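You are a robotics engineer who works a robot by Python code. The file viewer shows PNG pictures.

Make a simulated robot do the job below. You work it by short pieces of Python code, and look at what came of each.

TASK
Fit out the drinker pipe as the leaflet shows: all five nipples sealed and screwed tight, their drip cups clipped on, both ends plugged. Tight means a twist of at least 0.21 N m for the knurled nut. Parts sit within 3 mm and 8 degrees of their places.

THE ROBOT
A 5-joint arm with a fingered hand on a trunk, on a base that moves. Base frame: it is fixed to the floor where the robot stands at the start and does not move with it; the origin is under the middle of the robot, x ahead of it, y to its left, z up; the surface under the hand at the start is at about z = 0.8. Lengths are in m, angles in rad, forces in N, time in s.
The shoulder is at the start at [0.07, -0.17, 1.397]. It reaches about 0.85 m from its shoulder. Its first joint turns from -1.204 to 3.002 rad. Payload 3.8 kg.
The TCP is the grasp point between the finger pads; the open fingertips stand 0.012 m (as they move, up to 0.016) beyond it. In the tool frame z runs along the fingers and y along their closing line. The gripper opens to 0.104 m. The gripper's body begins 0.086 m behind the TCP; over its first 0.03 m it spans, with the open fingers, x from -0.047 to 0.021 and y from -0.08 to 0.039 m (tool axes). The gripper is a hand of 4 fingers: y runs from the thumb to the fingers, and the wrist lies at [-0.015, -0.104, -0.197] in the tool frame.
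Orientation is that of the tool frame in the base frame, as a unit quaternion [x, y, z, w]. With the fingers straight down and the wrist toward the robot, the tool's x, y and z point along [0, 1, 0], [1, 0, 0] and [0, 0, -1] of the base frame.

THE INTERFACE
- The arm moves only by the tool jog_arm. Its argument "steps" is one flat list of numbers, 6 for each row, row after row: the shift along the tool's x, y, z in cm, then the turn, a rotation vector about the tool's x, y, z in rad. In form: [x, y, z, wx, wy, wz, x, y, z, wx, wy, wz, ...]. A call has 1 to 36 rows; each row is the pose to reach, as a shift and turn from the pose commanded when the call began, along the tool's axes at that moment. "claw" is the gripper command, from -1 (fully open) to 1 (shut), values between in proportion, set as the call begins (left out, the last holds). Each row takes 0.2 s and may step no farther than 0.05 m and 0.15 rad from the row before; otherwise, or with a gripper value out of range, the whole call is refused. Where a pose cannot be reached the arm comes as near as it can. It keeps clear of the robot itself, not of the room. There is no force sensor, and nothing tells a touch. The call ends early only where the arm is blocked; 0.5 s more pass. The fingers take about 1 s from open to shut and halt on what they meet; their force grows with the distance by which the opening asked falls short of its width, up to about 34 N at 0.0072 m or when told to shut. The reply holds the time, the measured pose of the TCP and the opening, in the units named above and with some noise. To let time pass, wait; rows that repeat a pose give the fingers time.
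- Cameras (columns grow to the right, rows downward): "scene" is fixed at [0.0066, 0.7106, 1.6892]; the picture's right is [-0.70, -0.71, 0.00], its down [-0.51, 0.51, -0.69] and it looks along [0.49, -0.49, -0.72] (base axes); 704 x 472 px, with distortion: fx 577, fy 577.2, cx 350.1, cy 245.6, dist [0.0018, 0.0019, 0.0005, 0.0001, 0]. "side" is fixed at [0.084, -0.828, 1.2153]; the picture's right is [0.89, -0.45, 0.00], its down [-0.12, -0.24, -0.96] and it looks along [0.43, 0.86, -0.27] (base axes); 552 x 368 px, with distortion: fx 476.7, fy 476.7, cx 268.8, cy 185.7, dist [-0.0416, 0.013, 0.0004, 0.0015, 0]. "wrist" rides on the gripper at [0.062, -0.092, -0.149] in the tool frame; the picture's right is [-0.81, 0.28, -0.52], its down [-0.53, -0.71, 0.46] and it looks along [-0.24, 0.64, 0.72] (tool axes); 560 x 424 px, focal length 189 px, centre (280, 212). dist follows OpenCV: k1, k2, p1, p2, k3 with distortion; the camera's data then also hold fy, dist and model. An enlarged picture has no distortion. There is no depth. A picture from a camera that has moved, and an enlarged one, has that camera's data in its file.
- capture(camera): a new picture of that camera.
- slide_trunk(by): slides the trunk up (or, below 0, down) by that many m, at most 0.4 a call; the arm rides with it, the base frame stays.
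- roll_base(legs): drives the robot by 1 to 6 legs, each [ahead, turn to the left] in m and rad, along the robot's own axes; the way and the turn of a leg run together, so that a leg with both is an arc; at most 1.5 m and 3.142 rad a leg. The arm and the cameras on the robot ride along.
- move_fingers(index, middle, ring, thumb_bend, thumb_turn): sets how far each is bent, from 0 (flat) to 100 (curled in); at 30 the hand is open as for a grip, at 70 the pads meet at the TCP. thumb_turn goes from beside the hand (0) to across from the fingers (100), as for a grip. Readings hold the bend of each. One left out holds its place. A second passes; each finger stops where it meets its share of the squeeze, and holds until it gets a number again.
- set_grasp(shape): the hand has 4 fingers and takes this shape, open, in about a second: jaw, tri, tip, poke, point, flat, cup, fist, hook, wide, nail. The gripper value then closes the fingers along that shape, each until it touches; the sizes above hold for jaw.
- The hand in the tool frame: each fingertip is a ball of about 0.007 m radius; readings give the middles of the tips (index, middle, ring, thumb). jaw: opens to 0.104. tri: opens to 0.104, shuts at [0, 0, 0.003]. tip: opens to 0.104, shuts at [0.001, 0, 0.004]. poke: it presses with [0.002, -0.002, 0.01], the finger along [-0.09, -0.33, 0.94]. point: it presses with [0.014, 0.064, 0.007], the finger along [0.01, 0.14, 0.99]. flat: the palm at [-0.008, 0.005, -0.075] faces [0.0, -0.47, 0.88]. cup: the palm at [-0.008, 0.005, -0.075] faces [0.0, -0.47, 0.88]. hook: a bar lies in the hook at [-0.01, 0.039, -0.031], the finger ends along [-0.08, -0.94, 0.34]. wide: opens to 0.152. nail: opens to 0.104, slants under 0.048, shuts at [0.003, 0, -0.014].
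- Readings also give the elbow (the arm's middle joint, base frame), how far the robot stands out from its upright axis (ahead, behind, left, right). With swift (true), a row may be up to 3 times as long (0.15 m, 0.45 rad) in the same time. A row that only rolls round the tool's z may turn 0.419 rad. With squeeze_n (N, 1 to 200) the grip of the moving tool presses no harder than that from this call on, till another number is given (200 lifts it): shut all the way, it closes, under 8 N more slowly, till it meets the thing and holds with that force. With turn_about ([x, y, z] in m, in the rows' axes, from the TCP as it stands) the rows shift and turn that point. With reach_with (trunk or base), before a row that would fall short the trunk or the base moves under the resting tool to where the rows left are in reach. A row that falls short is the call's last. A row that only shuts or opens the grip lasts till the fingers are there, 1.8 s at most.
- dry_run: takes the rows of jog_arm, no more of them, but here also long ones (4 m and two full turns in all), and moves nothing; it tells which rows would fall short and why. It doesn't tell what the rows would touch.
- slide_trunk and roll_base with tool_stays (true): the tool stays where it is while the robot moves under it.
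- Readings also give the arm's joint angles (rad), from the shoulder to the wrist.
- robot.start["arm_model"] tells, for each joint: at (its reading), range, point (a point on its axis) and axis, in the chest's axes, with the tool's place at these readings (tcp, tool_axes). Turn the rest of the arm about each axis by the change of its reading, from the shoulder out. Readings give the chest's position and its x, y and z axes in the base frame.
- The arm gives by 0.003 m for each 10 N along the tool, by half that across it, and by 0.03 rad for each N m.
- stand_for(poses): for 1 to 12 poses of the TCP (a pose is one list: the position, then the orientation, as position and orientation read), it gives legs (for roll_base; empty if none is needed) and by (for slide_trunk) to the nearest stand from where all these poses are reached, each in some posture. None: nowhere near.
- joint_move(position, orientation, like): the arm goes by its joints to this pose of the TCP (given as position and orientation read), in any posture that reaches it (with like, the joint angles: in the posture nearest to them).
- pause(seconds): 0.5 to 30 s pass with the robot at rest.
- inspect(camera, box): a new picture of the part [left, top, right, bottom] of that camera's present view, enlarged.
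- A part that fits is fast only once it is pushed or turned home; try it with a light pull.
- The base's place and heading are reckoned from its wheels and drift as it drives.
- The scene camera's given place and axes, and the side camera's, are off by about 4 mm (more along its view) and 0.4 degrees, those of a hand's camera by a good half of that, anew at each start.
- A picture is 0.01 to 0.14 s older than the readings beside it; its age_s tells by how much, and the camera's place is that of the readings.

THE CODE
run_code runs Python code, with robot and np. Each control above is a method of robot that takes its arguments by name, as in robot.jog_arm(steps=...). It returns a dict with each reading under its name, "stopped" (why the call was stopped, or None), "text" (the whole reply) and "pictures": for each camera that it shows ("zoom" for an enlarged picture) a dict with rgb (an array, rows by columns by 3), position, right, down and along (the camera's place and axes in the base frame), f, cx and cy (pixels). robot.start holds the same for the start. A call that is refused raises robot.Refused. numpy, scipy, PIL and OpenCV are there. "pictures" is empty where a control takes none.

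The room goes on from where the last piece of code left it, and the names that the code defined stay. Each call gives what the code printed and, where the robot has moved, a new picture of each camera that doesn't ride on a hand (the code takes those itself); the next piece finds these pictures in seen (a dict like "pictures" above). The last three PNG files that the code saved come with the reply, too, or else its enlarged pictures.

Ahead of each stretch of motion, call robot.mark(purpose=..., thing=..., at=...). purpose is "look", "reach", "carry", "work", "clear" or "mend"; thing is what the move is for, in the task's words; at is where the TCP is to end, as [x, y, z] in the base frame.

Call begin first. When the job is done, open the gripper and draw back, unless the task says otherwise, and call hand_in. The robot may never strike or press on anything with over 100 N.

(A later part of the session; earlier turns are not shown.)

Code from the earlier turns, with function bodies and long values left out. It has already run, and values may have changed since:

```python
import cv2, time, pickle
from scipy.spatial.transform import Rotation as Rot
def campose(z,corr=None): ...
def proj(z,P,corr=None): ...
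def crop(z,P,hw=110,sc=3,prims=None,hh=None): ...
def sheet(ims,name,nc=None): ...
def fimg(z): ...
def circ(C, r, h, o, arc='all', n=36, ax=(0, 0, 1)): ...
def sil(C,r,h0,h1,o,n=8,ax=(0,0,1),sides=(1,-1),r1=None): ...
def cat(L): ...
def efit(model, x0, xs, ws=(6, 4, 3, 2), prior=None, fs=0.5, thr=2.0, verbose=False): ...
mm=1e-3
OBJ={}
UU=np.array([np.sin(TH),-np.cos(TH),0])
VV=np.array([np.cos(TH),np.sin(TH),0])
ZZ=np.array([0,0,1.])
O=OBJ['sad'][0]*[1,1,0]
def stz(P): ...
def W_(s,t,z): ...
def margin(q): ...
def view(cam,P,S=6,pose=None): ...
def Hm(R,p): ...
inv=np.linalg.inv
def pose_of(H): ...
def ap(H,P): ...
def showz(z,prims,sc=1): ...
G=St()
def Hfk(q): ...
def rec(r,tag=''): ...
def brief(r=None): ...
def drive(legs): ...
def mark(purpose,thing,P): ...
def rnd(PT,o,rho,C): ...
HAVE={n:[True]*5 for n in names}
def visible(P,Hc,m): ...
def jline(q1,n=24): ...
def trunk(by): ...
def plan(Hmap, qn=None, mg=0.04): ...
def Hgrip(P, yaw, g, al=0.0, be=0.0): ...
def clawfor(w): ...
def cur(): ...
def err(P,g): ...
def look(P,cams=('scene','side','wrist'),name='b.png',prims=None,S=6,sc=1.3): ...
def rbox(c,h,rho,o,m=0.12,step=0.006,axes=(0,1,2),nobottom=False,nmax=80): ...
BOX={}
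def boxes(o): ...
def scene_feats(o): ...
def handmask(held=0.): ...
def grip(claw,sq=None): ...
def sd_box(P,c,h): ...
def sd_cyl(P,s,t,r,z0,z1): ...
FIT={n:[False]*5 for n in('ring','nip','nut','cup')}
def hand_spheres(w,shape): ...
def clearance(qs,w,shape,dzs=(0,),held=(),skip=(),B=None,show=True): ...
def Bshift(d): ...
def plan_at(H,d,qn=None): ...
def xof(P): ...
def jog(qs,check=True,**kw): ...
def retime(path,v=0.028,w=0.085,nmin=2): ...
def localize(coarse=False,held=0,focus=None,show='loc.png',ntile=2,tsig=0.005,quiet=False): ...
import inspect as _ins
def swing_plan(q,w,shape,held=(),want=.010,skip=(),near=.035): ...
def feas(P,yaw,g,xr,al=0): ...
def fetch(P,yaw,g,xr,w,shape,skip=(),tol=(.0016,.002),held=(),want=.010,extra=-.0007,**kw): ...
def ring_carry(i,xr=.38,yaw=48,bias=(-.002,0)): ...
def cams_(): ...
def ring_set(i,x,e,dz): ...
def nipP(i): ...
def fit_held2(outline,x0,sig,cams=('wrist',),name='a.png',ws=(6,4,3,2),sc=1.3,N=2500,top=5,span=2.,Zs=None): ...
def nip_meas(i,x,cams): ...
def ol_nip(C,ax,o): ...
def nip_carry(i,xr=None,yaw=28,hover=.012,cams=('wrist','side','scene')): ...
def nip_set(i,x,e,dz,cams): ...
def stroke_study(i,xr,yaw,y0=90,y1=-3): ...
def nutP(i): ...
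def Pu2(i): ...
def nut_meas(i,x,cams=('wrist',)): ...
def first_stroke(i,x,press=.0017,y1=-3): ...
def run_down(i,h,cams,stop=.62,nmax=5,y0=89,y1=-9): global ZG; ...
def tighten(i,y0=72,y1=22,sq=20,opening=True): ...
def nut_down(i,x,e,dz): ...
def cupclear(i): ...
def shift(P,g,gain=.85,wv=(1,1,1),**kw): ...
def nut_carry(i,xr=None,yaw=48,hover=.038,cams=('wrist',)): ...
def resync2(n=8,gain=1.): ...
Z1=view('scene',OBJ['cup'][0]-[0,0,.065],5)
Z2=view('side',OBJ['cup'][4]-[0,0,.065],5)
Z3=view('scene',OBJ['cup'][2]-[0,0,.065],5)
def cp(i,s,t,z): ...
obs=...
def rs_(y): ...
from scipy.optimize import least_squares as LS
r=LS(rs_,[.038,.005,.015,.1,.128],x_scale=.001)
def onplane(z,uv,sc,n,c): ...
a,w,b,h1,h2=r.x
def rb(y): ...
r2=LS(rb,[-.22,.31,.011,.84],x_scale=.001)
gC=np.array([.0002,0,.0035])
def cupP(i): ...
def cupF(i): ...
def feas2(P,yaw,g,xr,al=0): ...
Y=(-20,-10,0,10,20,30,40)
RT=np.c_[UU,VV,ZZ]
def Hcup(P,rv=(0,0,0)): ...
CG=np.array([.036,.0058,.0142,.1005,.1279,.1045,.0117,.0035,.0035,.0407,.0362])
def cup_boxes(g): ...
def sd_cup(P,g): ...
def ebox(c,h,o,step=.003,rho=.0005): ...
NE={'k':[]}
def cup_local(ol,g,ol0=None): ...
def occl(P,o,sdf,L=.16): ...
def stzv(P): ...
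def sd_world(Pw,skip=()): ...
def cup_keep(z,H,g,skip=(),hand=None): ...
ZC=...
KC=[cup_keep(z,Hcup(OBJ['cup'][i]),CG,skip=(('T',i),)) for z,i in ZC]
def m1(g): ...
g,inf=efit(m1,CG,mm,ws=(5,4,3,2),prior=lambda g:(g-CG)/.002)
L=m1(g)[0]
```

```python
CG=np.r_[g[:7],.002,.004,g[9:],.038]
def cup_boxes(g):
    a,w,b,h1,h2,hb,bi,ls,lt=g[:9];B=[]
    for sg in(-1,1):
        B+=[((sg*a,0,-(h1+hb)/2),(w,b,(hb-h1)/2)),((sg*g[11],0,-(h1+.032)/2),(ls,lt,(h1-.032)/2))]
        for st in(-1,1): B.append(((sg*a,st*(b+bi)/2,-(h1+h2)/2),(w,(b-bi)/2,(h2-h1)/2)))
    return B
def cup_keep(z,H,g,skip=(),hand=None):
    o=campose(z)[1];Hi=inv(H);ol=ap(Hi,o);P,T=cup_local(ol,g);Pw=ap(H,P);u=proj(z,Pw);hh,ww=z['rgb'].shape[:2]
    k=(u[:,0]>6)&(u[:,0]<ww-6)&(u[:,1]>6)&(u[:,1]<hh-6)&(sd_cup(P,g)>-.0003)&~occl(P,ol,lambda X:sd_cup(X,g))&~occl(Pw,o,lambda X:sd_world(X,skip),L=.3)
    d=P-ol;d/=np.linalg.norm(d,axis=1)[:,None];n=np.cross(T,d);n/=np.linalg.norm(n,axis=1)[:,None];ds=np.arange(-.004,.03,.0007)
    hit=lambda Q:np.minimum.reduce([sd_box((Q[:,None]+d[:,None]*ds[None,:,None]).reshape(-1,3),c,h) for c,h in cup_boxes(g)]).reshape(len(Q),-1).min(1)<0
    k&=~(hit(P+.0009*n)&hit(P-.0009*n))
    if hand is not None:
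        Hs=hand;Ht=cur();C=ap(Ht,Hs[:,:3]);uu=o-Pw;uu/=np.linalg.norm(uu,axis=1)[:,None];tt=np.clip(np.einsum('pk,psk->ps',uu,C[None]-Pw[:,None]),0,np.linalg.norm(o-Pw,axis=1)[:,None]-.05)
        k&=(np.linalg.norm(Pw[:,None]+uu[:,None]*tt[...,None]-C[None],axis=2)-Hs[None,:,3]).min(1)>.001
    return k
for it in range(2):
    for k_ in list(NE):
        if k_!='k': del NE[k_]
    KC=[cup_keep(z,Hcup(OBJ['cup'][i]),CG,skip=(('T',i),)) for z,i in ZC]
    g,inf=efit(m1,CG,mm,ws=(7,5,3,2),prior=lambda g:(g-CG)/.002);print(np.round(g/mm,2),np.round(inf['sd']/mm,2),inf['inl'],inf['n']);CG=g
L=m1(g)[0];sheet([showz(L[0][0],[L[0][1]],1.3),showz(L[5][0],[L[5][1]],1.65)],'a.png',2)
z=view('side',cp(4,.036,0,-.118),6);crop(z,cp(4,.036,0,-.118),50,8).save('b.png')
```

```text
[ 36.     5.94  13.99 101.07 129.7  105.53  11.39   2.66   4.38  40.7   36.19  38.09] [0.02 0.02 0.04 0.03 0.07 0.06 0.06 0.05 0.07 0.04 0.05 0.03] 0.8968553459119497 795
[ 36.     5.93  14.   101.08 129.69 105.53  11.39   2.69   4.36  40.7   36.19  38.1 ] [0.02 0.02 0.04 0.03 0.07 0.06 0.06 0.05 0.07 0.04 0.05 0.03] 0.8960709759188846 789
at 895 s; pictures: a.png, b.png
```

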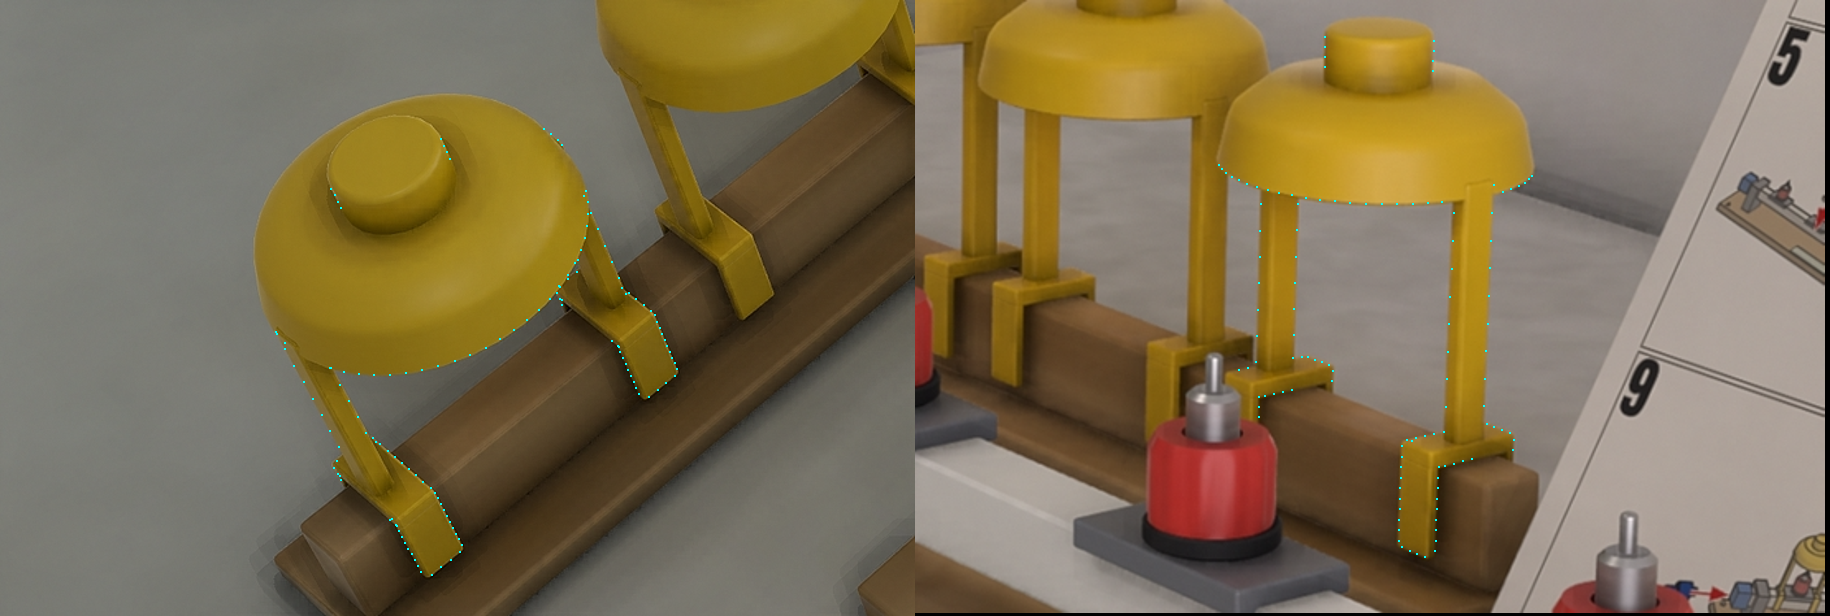

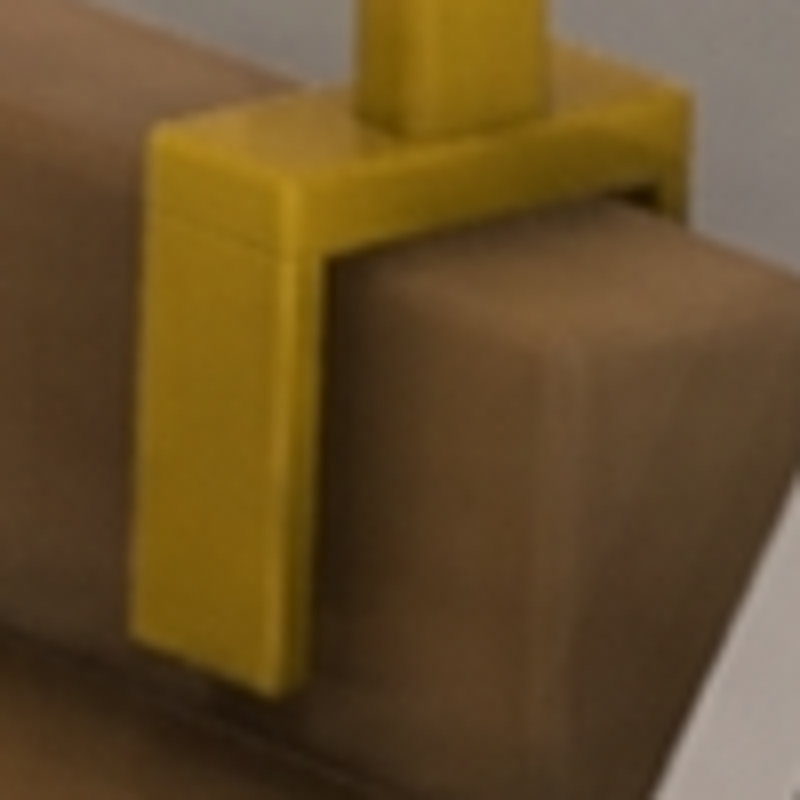

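```python
TOPF=.9765
def cupF(i): return OBJ['sad'][i]*[1,1,0]+[0,0,TOPF]
_sf=scene_feats
def scene_feats(o):
    P,T=_sf(o);k=np.ones(len(P),bool)
    Cs=[OBJ['cup'][i] for i in range(5) if HAVE['cup'][i]]+[cupF(i) for i in range(5) if FIT['cup'][i]]
    for C in Cs:
        for dz_,r in((-.036,.042),(-.022,.037)):
            zc=C[2]+dz_
            if o[2]>zc:
                f=(zc-P[:,2])/(o[2]-P[:,2]);X=P+(o-P)*f[:,None];k&=~((P[:,2]<zc-.002)&(np.hypot(*(X-C)[:,:2].T)<r))
    return P[k],T[k]
_hm=handmask;G.mpts=None
def handmask(held=0.):
    m=_hm(held)
    if G.mpts is not None:
        zc=dict(Rw=G.X[:3,:3].T,pw=G.X[:3,3],f=189.2,cx=280,cy=212)
        for Q in G.mpts: cv2.fillConvexPoly(m,cv2.convexHull(proj(zc,Q).astype(np.int32)),255)
    return m
def cup_mask(Hin):
    a=np.linspace(0,2*np.pi,24);M=[np.vstack([np.c_[r*np.cos(a),r*np.sin(a),z+0*a] for r,z in((.043,-.037),(.037,-.02),(.015,.001))])]
    for c,h in cup_boxes(CG): M.append(np.array(c)+(np.array(h)+.002)*np.array([[i,j,k] for i in(-1,1) for j in(-1,1) for k in(-1,1)]))
    G.mpts=[ap(Hin,Q) for Q in M]
def cup_spheres(Hin):
    a=np.linspace(0,2*np.pi,16,endpoint=False);S=[np.c_[.034*np.cos(a),.034*np.sin(a),-.029+0*a,.0075+0*a]]
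    for sg in(-1,1):
        S.append(np.array([[sg*.038,0,z,.005] for z in np.arange(-.04,-.101,-.01)]))
        S.append(np.array([[sg*(.036+ds),st*.0127,z,.002] for ds in(-.004,.004) for st in(-1,1) for z in(-.103,-.115,-.1277)]))
    S=np.vstack(S);return np.c_[ap(Hin,S[:,:3]),S[:,3]]
def cupfit(H0,cams=('wrist','scene','side'),sig=(.002,.002,.002,.02,.02,.03),skip=(),name='a.png',w=.026,top=3,span=2.,piv=-.01,sc=1.15):
    Cm=ap(H0,[0,0,-.075]);Zs=[view(c,Cm,{'wrist':4,'scene':5.5,'side':5}[c],pose_of(cur()@G.X)) for c in cams];sig=np.array(sig);Hp=Hm(np.eye(3),[0,0,piv])
    hand=hand_spheres(w,'tri');Hx=lambda y:H0@Hp@Hm(Rot.from_rotvec(y[3:]).as_matrix(),y[:3])@inv(Hp);LP=[]
    for z in Zs:
        k=cup_keep(z,H0,CG,skip,hand);P,T=cup_local(ap(inv(H0),campose(z)[1]),CG);LP.append((P[k],T[k]))
    def m1(y):
        H=Hx(y);return [(z,ap(H,P),T@H[:3,:3].T) for z,(P,T) in zip(Zs,LP) if len(P)],None
    L0=m1(np.zeros(6))[0];rs=np.random.RandomState(0).uniform(-span,span,(12000,6))*np.random.RandomState(1).uniform(.2,1,(12000,1));S=-.03*(rs**2).sum(1);Lj=[m1(np.eye(6)[j]*sig*.3)[0] for j in range(6)]
    for k,(z,P,T) in enumerate(L0):
        I=cv2.GaussianBlur(fimg(z),(0,0),1.5);gx=cv2.Sobel(I,cv2.CV_32F,1,0)/8;gy=cv2.Sobel(I,cv2.CV_32F,0,1)/8;u=proj(z,P);t=proj(z,P+1e-4*T)-u;t/=np.linalg.norm(t,axis=1)[:,None]
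        J=np.array([(proj(z,Lj[j][k][1])-u)/.3 for j in range(6)]);U=np.clip(np.round(u[None]+np.einsum('nj,jpc->npc',rs,J)),0,[gx.shape[1]-1,gx.shape[0]-1]).astype(int)
        S=S+np.sqrt(np.minimum(np.linalg.norm(-gx[U[...,1],U[...,0]]*t[None,:,1:]+gy[U[...,1],U[...,0]]*t[None,:,:1],axis=2),10)).mean(1)
    R_=[]
    for r in [np.zeros(6)]+list(rs[np.argsort(-S)[:top]]):
        y,inf=efit(m1,r*sig,[mm]*3+[.01]*3,ws=(6,4,3,2),prior=lambda y:y/sig);R_.append((inf['inl']*inf['n'],y,inf))
    _,y,inf=max(R_,key=lambda r:r[0]);H=Hx(y);G.V=Zs;G.finf=inf
    if name: sheet([showz(z,[P],sc) for z,P,T in m1(y)[0]],name,2 if len(Zs)>1 else 1)
    rv=np.degrees(Rot.from_matrix(RT.T@H[:3,:3]).as_rotvec())
    print('cup top',np.round(stz(H[:3,3])/mm,1),'rot s,t,z deg',np.round(rv,2),'feet',*[np.round(stzv(ap(H,np.array([[sg*.036,0,-CG[4]]])))[0]/mm,2) for sg in(-1,1)],'n %d/%d inl %.2f'%(inf['n'],inf['tot'],inf['inl']))
    return H
gC=np.array([.0015,0,.0035]);YC=20
def cupP(i): return OBJ['cup'][i]-[0,0,.0058]
P=cupP(4);q,dz=plan(Hgrip(P,YC,gC));print(xof(P),dz)
mark('clear','knurled nut 2',cur()[:3,3]+[0,0,dz+.035])
assert clearance([G.q],.036,'tip',dzs=np.linspace(0,dz+.035,15))>.001
trunk(dz+.035)
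assert clearance([G.q],.104,'tri')>.012
mark('reach','drip cup 5',P+[0,0,.004])
rec(robot.set_grasp(shape='tri'))
q,dz=plan(Hgrip(P,YC,gC));qs,sl=swing_plan(q,.06,'tri',want=.012);assert sl>-.001
jog(qs,claw=clawfor(.040));brief()
localize(focus=P,ntile=3,show='loc.png');e,dz=err(P,gC)
Hc=cupfit(Hcup(OBJ['cup'][4]),skip=(('T',4),),w=.04,sig=(.001,.001,.001,.005,.005,.01))
```

```text
0.22297304761495143 0.03190395591348975
clearance [('sad1', 2.4, 0), ('plate1', 10.4, 0), ('pipe', 15.3, 0)]
clearance [('sad1', 59.8, 0), ('sad0', 69.2, 0), ('sad2', 76.6, 0)]
swing (0, 0, 1) rows 9 slack 3.4 clear 15.4 cupT4 start 44.7 max tilt 12.0
t 899.0 dq [ 0.004 -0.004 -0.     0.002 -0.001] dpose(tool) mm [ 0.2  1.4 -0.9] mrad [-5.   3.6  0.1] chest [0.0904, -0.1559, 1.3598] cz 1.3609 w 0.0403 bend [55.0, 55.0, 95.0, 54.0, 100.0]
loc: tcp stz [0.2575 0.1609 0.9784] vs pred mm [ 0.79 -0.36 -0.26] dyaw 0.3 tilt [ 4.4 -3.9] n 1605 inl 0.81 med 0.35
target - grip: tool x,y mm [-0.62  0.61] dz mm -34.7
cup top [257.3 159.9 946. ] rot s,t,z deg [ 0.07  0.1  -0.12] feet [221.08 160.08 816.41] [293.08 159.93 816.29] n 360/364 inl 0.86
at 899 s; pictures: scene, side, loc.png, a.png
```

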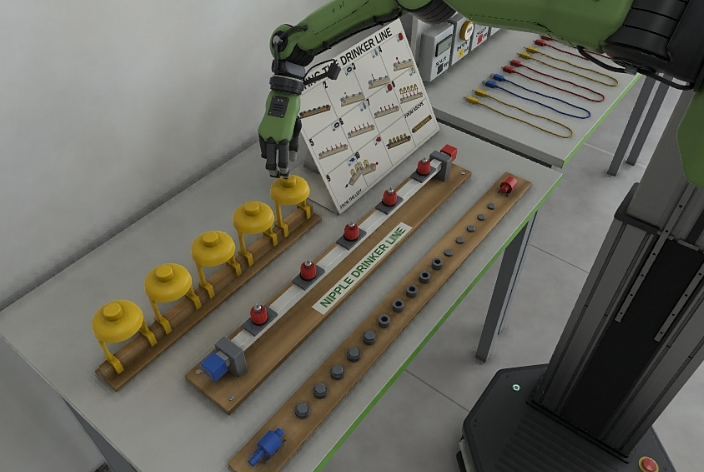

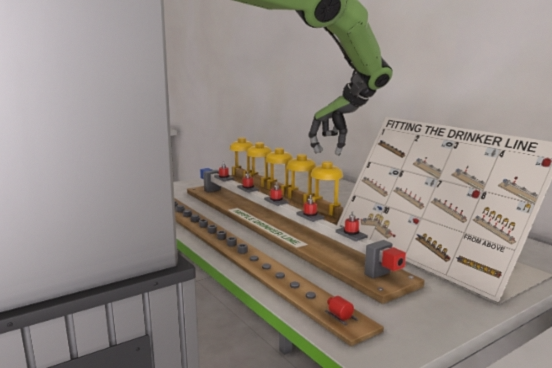

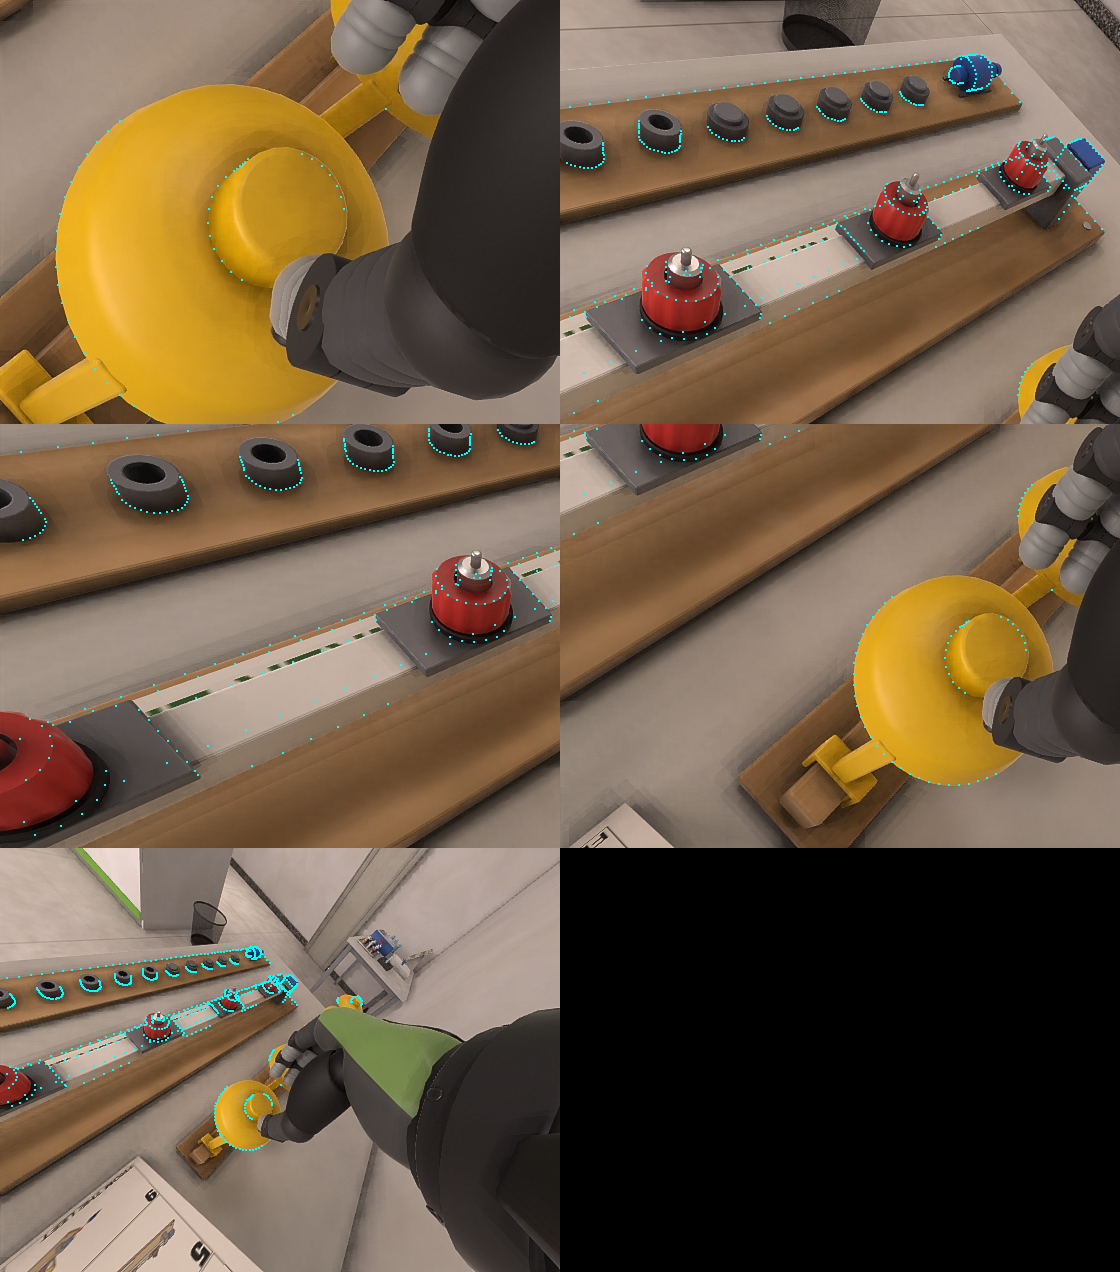

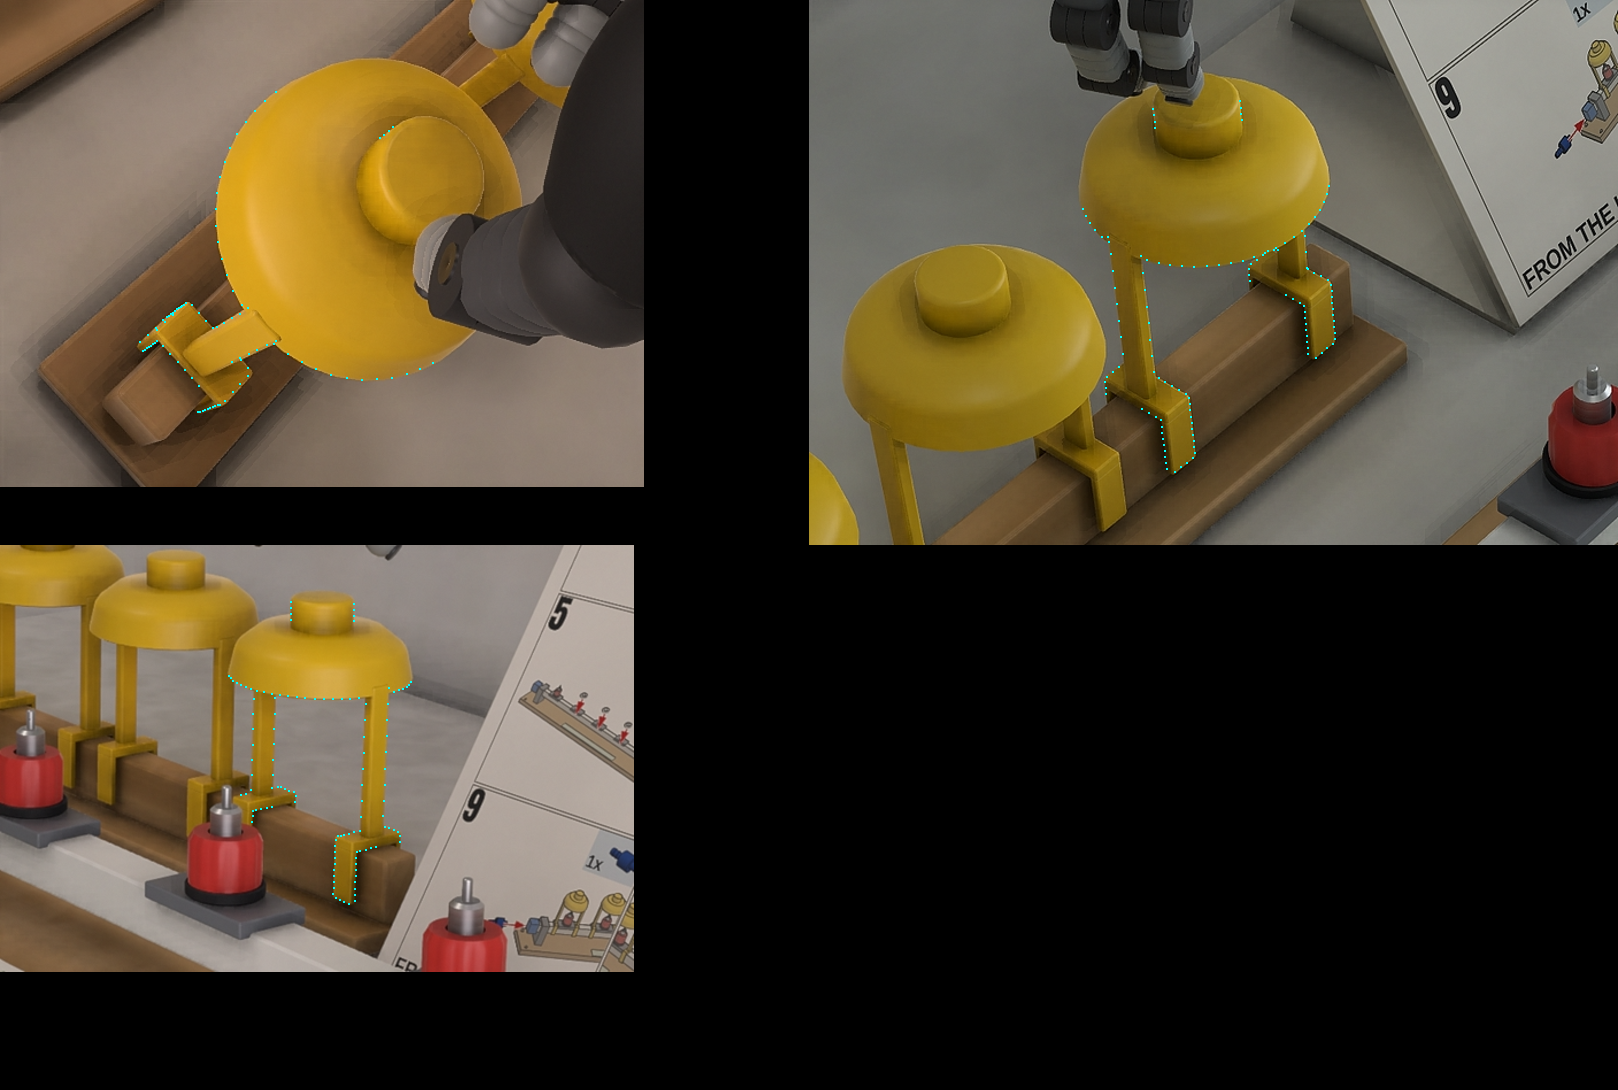

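```python
def Htool(Hcup_t,Hin): return Hcup_t@inv(Hin)
def cup_lift(i,xr,hover=.066,sq=10):
    H0=cur();grip(1,sq);HAVE['cup'][i]=False;Hin=inv(H0)@Hcup(OBJ['cup'][i]);G.Hin=Hin;cup_mask(Hin)
    Ht=Htool(Hcup(cupF(i)),Hin);mark('carry','drip cup %d'%(i+1),Ht[:3,3])
    d=xof(cupF(i))-xr;q,dz=plan_at(Ht,d);print('drive',d,'dz',dz,'chest',G.cz+dz+hover);assert G.cz+dz+hover<1.485
    trunk(dz+hover);localize(ntile=3,show=None)
    Hc=cupfit(cur()@Hin,sig=(.0015,.0015,.001,.015,.015,.03));G.Hin=inv(cur())@Hc;cup_mask(G.Hin)
    print('in hand mm',np.round(G.Hin[:3,3]/mm,1));return Hc
trunk(dz-.0005);localize(focus=P,ntile=3,show=None);e,dz=err(P,gC)
look(P,('side','wrist'),name='b.png')
assert np.abs(e).max()<.002 and abs(dz)<.0015
Hc=cup_lift(4,.352)
```

```text
loc: tcp stz [0.2575 0.1608 0.9441] vs pred mm [ 0.03 -0.17  0.94] dyaw -0.5 tilt [ 3.7 -2.8] n 1705 inl 0.82 med 0.34
target - grip: tool x,y mm [-0.79  0.59] dz mm -0.4
grip t 901.3 w 0.0231 bend [61.0, 62.0, 96.0, 61.0, 100.0] tips [[0.0091, 0.0186, 0.0044], [-0.0092, 0.018, 0.0039], [-0.0252, -0.0073, -0.0553], [0.0002, -0.0198, 0.0024]]
drive -0.3882339417636078 dz 0.08615375471824417 chest 1.4778328930356113
loc: tcp stz [0.2567 0.1609 1.0944] vs pred mm [-0.78  0.17 -1.88] dyaw 2.6 tilt [ 8.8 -1.2] n 1850 inl 0.81 med 0.33
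cup top [ 257.2  159.5 1096.9] rot s,t,z deg [ 0.64  0.35 -0.51] feet [220.45 161.23 967.41] [292.44 160.6  966.97] n 451/454 inl 0.77
in hand mm [ 1.6  0.1 -2.5]
at 904 s; pictures: scene, side, b.png, a.png
```

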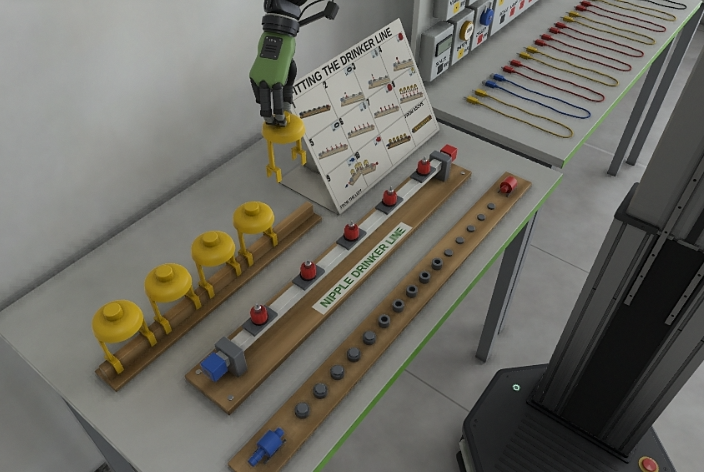

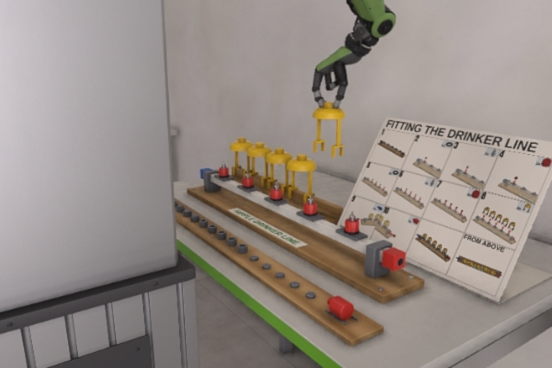

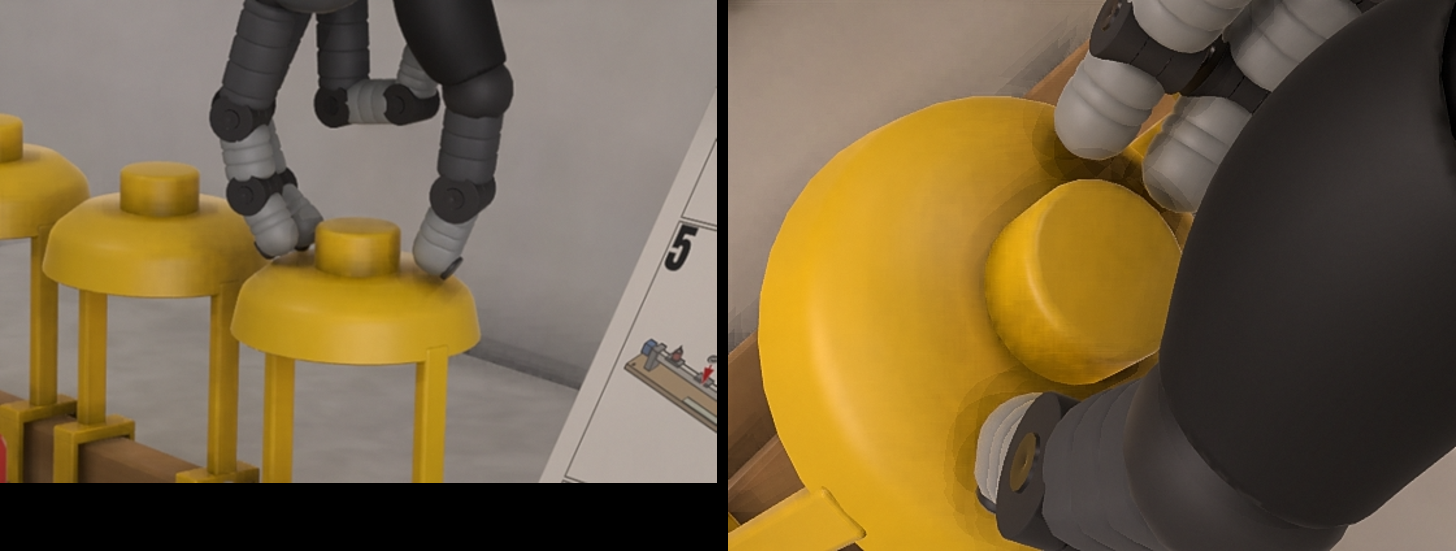

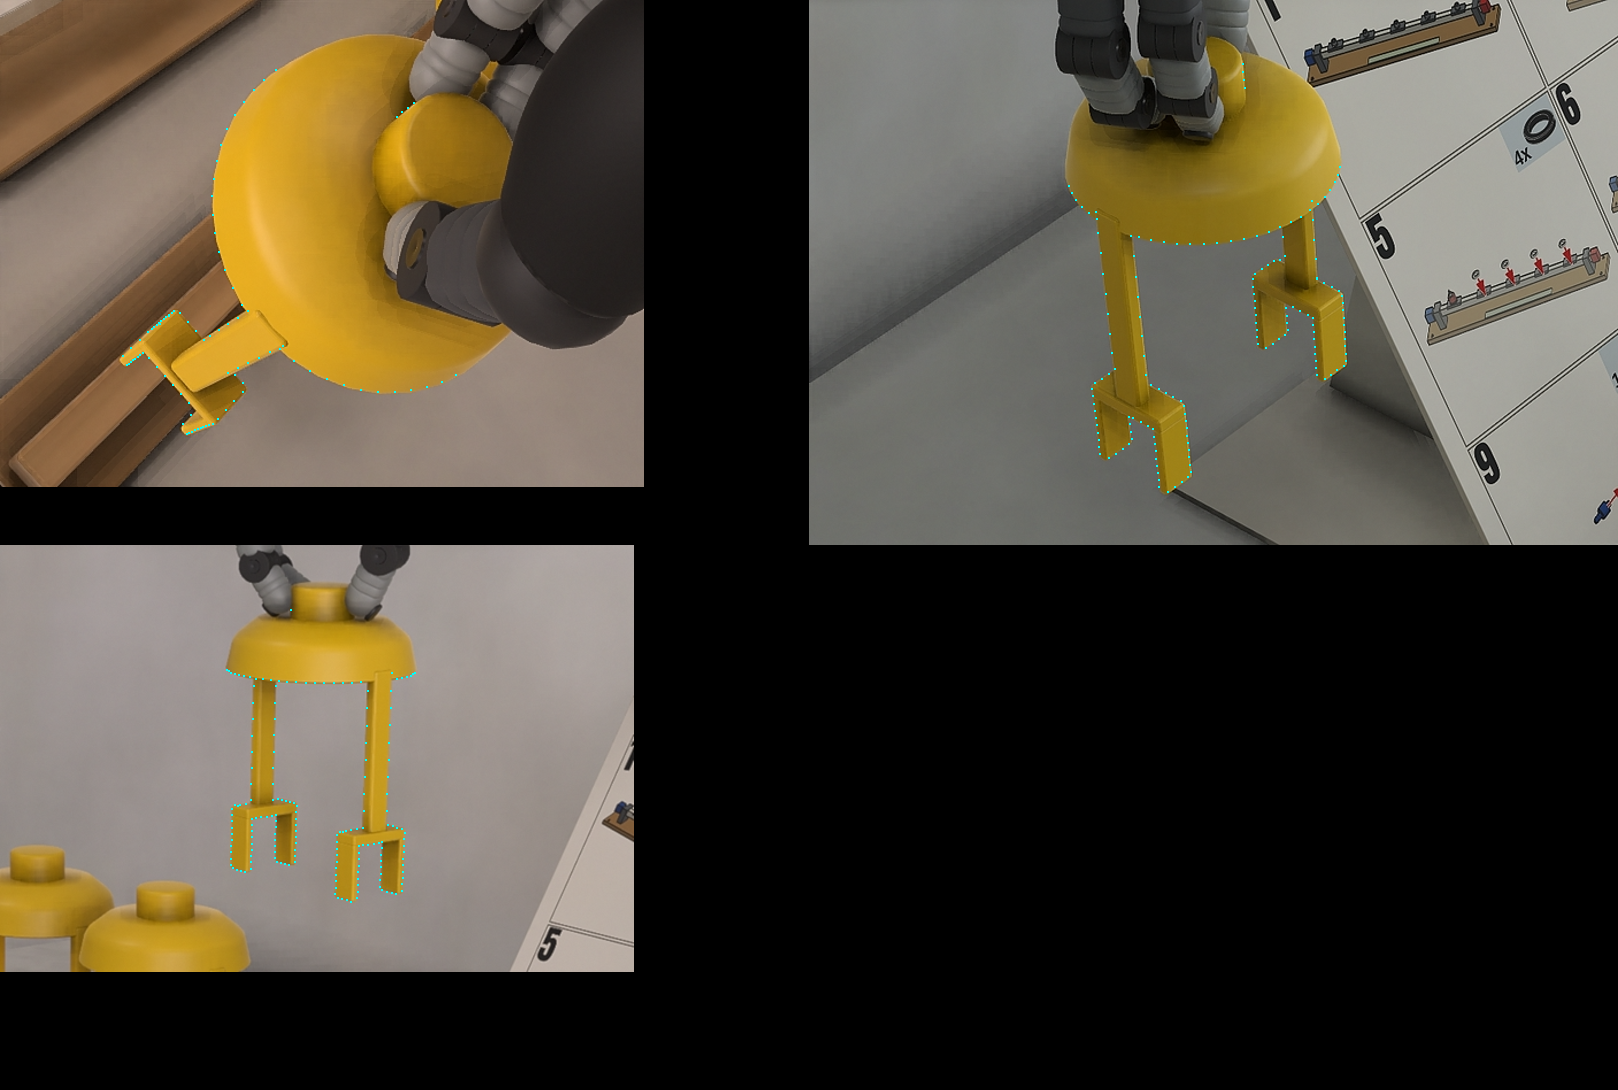

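```python
def cup_meas(i,cams,name='a.png',sig=(.001,.001,.0008,.008,.008,.015),coarse=False):
    localize(coarse=coarse,focus=OBJ['sad'][i],ntile=3,show=None,tsig=.005)
    Hc=cupfit(cur()@G.Hin,cams,sig=sig,name=name);G.Hin=inv(cur())@Hc;cup_mask(G.Hin);return Hc
def cup_go(i,xr,cams):
    Hs=cup_spheres(G.Hin);d=xof(cupF(i))-xr;q,dz=plan_at(Htool(Hcup(cupF(i)),G.Hin),d);print('drive',d,'hover',-dz)
    qs,sl=swing_plan(q,.024,'tri',Hs,want=.014);assert sl>-.002
    c=min(clearance([q],.024,'tri',held=Hs,B=Bshift(d*k),show=False) for k in np.linspace(0,1,int(abs(d)/.006)+2));print('drive clearance',c);assert c>.010
    jog(qs);drive([[float(d),0]]);brief()
    return cup_meas(i,cams,coarse=True,sig=(.0015,.0015,.001,.012,.012,.02))
Hc=cup_go(4,.368,('wrist','scene'))
```

```text
drive -0.4049735934026648 hover 0.08076843426687848
swing (0.015, 0, 1) rows 10 slack 1.2 clear 14.5 sad1 start 43.8 max tilt 1.3
drive clearance 0.009568434267401617
Traceback (most recent call last):
  File "code149", line 10, in <module>
    Hc=cup_go(4,.368,('wrist','scene'))
  File "code149", line 7, in cup_go
    c=min(clearance([q],.024,'tri',held=Hs,B=Bshift(d*k),show=False) for k in np.linspace(0,1,int(abs(d)/.006)+2));print('drive clearance',c);assert c>.010
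                                                                                                                                                     ^^^^^^
AssertionError
at 904 s; pictures: none, as the robot has not moved
```

```python
def cup_go(i,xr,cams):
    Hs=cup_spheres(G.Hin);d=xof(cupF(i))-xr;q,dz=plan_at(Htool(Hcup(cupF(i)),G.Hin),d);print('drive',d,'hover',-dz)
    qs,sl=swing_plan(q,.024,'tri',Hs,want=.014);assert sl>-.002
    c=min(clearance([q],.024,'tri',held=Hs,B=Bshift(d*k),show=False) for k in np.linspace(0,1,int(abs(d)/.006)+2));print('drive clearance',c);assert c>.008
    jog(qs);drive([[float(d),0]]);brief()
    return cup_meas(i,cams,coarse=True,sig=(.0015,.0015,.001,.012,.012,.02))
Hc=cup_go(4,.370,('wrist','scene'))
```

```text
drive -0.4069735934026648 hover 0.08234244047128994
swing (0.015, 0, 1) rows 10 slack 1.2 clear 14.4 sad1 start 43.8 max tilt 1.3
drive clearance 0.011142440471866634
base s,t,h [ 0.8936 -0.52   91.1464] [0.1526, -0.5521, 1.727]
t 908.8 dq [ 0.006 -0.003 -0.002  0.005 -0.001] dpose(tool) mm [-0.4  0.8 -1.8] mrad [-6.5 -0.8 -2.7] chest [0.1523, -0.5499, 1.4776] cz 1.4778 w 0.022 bend [62.0, 62.0, 100.0, 61.0, 100.0]
loc: tcp stz [0.5146 0.0011 1.0554] vs pred mm [ 3.18  0.5  -0.96] dyaw -1.7 tilt [ 5.1 -4.1] n 1256 inl 0.84 med 0.34
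cup top [ 515.    -0.2 1057.6] rot s,t,z deg [-0.62 -0.78  0.36] feet [480.76  -1.86 927.46] [552.75  -1.41 928.44] n 277/277 inl 0.73
at 909 s; pictures: scene, side, a.png
```

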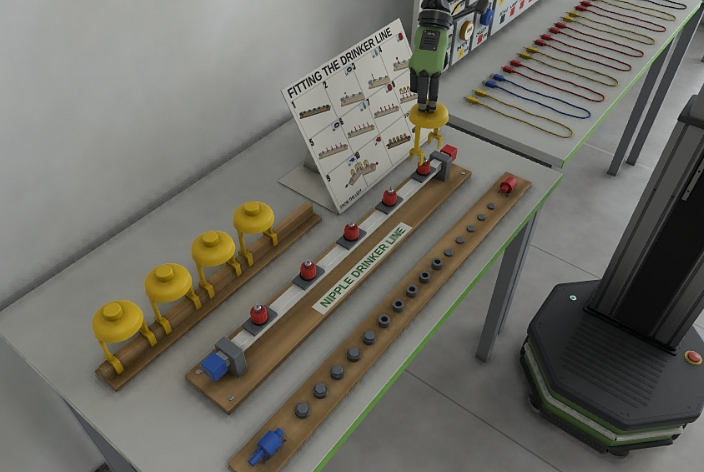

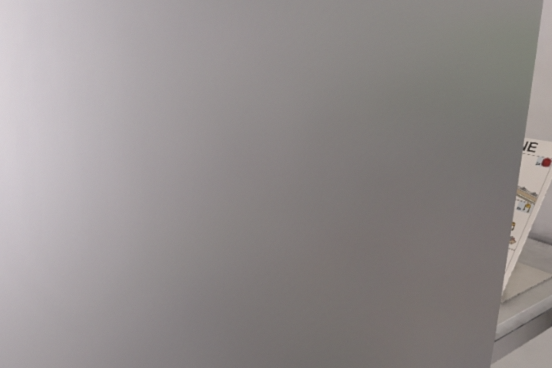

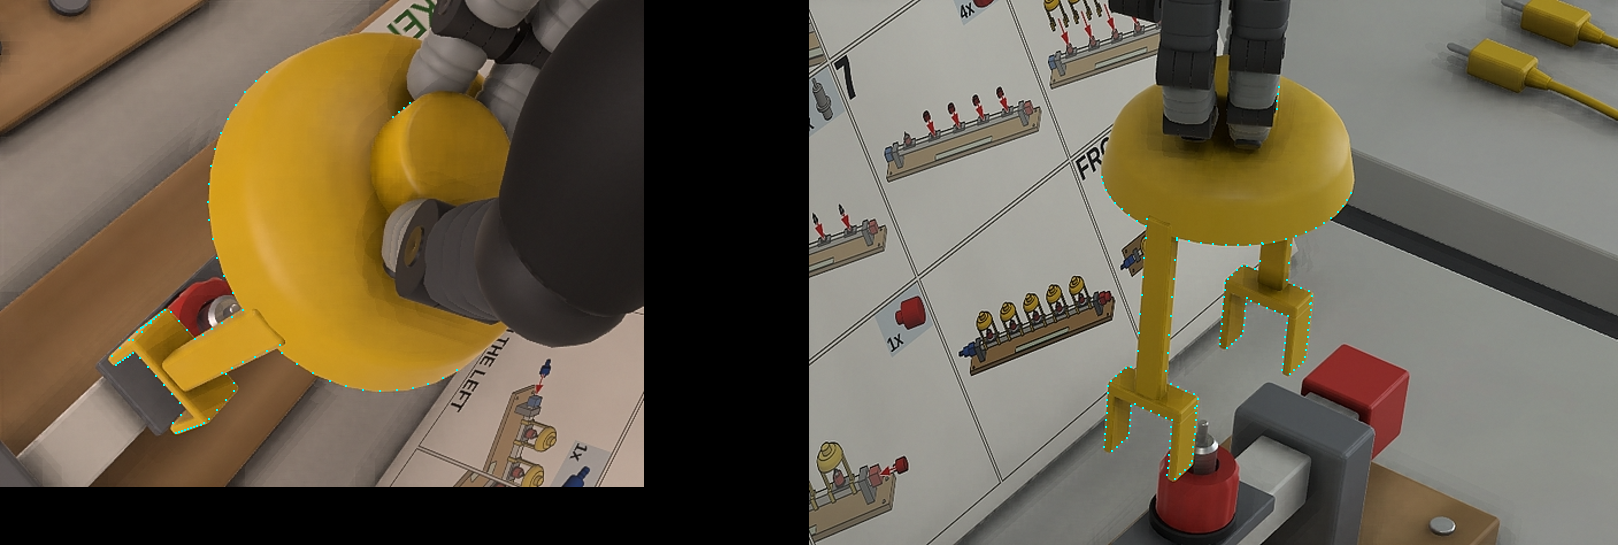

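```python
FEET=np.array([0,0,-CG[4]])
def cup_target(i,zf,ds=0,dt=0,rv=(0,0,0)):
    H=Hcup([0,0,0],rv);H[:3,3]=OBJ['sad'][i]*[1,1,0]+[0,0,zf]+ds*UU+dt*VV-H[:3,:3]@FEET;return H
def cup_square(i,zf,gain=.9,**kw):
    Hn=cur()@G.Hin;Ht=cup_target(i,zf,**kw);Pn=ap(Hn,FEET);Pt=ap(Ht,FEET)
    R=Rot.from_rotvec(gain*Rot.from_matrix(Ht[:3,:3]@Hn[:3,:3].T).as_rotvec()).as_matrix()@Hn[:3,:3];P=Pn+(Pt-Pn)*[gain,gain,1]
    q,dz=plan(Htool(Hm(R,P-R@FEET),G.Hin),G.q);print('dq',np.round(q-G.q,4),'arm moves z by %.1f'%((ap(G.B@Hfk(q)@G.Hin,FEET)[2]-Pn[2])/mm),'trunk',round(dz,4))
    jog(retime(jline(q,6),nmin=1));return dz
dz=cup_square(4,.8765);trunk(dz)
Hc=cup_meas(4,('wrist','scene'))
```

```text
dq [ 0.0054 -0.0262  0.0113 -0.0231 -0.0283] arm moves z by -5.5 trunk -0.0459
loc: tcp stz [0.5198 0.0013 1.0053] vs pred mm [ 0.72 -0.06  1.33] dyaw 0.2 tilt [ 9.  -2.8] n 1179 inl 0.83 med 0.34
cup top [ 520.3    0.1 1007.4] rot s,t,z deg [-0.29  0.03 -0.68] feet [484.22  -0.09 877.71] [556.21  -0.94 877.68] n 265/266 inl 0.68
at 911 s; pictures: scene, side, a.png
```

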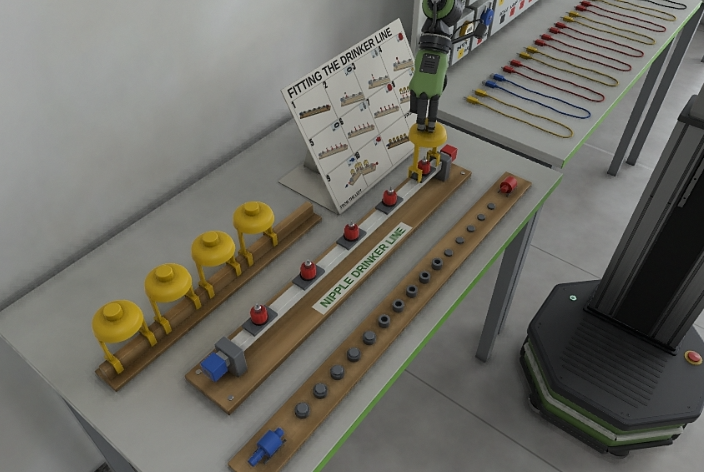

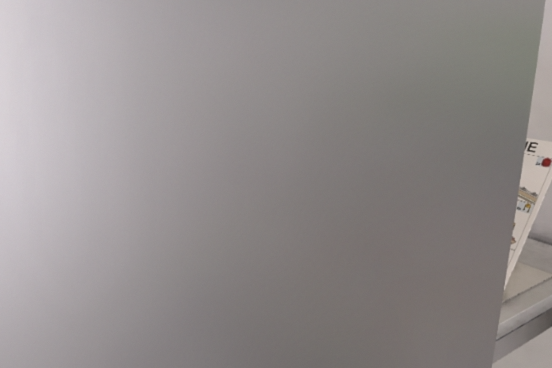

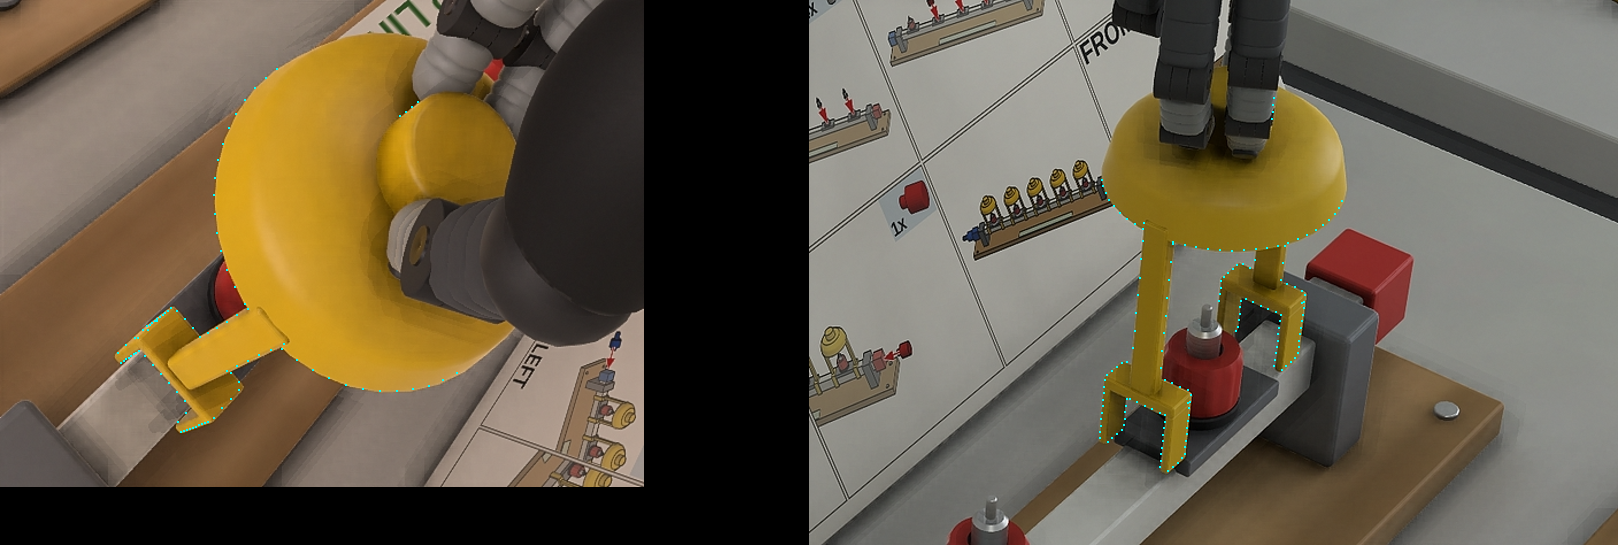

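```python
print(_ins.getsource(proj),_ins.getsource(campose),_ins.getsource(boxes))
def local_feats(i,o):
    C=OBJ['sad'][i]*[1,1,0];Q=[rbox(C+[0,0,.8721],BOX['plate'][0][3:6],.0012,o,m=.1,step=.003,nobottom=True)]
    for sg in(-1,1):
        L=.0155 if (i,sg) in((0,-1),(4,1)) else .034;Q.append(rbox(C+sg*(.031+L)*UU+[0,0,.8598],[L,.011,.0111],.0015,o,m=.02,step=.002,axes=(0,)))
    Q+=[circ(C+[0,0,.9004],.01244,0,o,(120,240),10),circ(C+[0,0,.8804],.01366,0,o,(-65,65),12),sil(C+[0,0,.8804],.0139,.003,.013,o,5),rnd(circ(C+[0,0,.8806],.0144,-.0039,o,(-60,60),10),o,.001,C+[0,0,.878])]
    return cat(Q)
def reg(z,i,Hc):
    o=campose(z)[1];P,T=local_feats(i,o);u=proj(z,P);hh,ww=z['rgb'].shape[:2];Hi=inv(Hc)
    k=(u[:,0]>6)&(u[:,0]<ww-6)&(u[:,1]>6)&(u[:,1]<hh-6)&~occl(ap(Hi,P),ap(Hi,o),lambda X:sd_cup(X,CG)-.0018,L=.2)&~occl(P,o,lambda X:sd_world(X,(('F',i),))+.0006,L=.3)
    P,T=P[k],T[k];c0=(z['cx'],z['cy'])
    def m1(y): z['cx'],z['cy']=c0[0]+y[0],c0[1]+y[1];return [(z,P,T)],None
    y,inf=efit(m1,np.zeros(2),1,ws=(3,2,2),prior=lambda y:y/1.5);m1(y);z['regP']=P
    print(' reg',z['cam'],np.round(y,2),'px = %.2f mm/px'%(np.linalg.norm(o-OBJ['sad'][i])/z['f']/mm),'n %d inl %.2f'%(inf['n'],inf['inl']))
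def cup_fine(i,cams,name='a.png',sig=(.001,.001,.0008,.008,.008,.015),sc=1.4):
    H0=cur()@G.Hin;Cm=ap(H0,[0,0,-.10]);Zs=[view(c,Cm if c!='wrist' else ap(H0,[.025,0,-.11]),{'wrist':5.5,'scene':6,'side':6}[c],pose_of(cur()@G.X)) for c in cams]
    hand=hand_spheres(.026,'tri');LP=[];sig=np.array(sig);Hp=Hm(np.eye(3),[0,0,-.01]);Hx=lambda y:H0@Hp@Hm(Rot.from_rotvec(y[3:]).as_matrix(),y[:3])@inv(Hp)
    for z in Zs:
        reg(z,i,H0);k=cup_keep(z,H0,CG,(('F',i),),hand);P,T=cup_local(ap(inv(H0),campose(z)[1]),CG);LP.append((P[k],T[k]))
    def m1(y):
        H=Hx(y);return [(z,ap(H,P),T@H[:3,:3].T) for z,(P,T) in zip(Zs,LP) if len(P)],None
    y,inf=efit(m1,np.zeros(6),[mm]*3+[.01]*3,ws=(5,4,3,2,2),prior=lambda y:y/sig);H=Hx(y);G.V=Zs;G.finf=inf
    if name: sheet([showz(z,[P,z['regP']],sc) for z,P,T in m1(y)[0]],name,2)
    rv=np.degrees(Rot.from_matrix(RT.T@H[:3,:3]).as_rotvec());G.feet=np.array([stzv(ap(H,np.array([[sg*.036,0,-CG[4]]])))[0]-[.13*i+sg*.036,0,0] for sg in(-1,1)])
    print('fine: top',np.round(stz(H[:3,3])/mm,2),'rot',np.round(rv,2),'feet off',*np.round(G.feet/mm,2),'n %d/%d inl %.2f'%(inf['n'],inf['tot'],inf['inl']))
    G.Hin=inv(cur())@H;cup_mask(G.Hin);return H
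Hc=cup_fine(4,('wrist','scene'));Hc=cup_fine(4,('wrist','scene'))
```

```text
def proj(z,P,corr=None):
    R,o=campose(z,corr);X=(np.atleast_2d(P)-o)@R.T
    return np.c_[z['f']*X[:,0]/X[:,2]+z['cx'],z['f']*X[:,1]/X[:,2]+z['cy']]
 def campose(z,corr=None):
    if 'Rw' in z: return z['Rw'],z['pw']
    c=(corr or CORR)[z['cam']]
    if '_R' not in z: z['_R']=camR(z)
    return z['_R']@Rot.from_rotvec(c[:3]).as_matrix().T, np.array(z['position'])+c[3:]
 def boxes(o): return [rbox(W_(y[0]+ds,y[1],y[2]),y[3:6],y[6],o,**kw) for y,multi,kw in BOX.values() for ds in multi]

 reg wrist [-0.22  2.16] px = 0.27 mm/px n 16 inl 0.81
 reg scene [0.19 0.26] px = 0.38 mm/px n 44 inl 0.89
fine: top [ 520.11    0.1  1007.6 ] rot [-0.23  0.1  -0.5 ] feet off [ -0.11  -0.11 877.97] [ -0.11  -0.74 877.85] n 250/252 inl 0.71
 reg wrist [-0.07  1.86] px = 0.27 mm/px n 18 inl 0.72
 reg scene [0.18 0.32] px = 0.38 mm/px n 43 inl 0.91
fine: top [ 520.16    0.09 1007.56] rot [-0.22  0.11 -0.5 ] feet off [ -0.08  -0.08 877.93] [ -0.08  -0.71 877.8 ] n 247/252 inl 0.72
at 911 s; pictures: a.png
```

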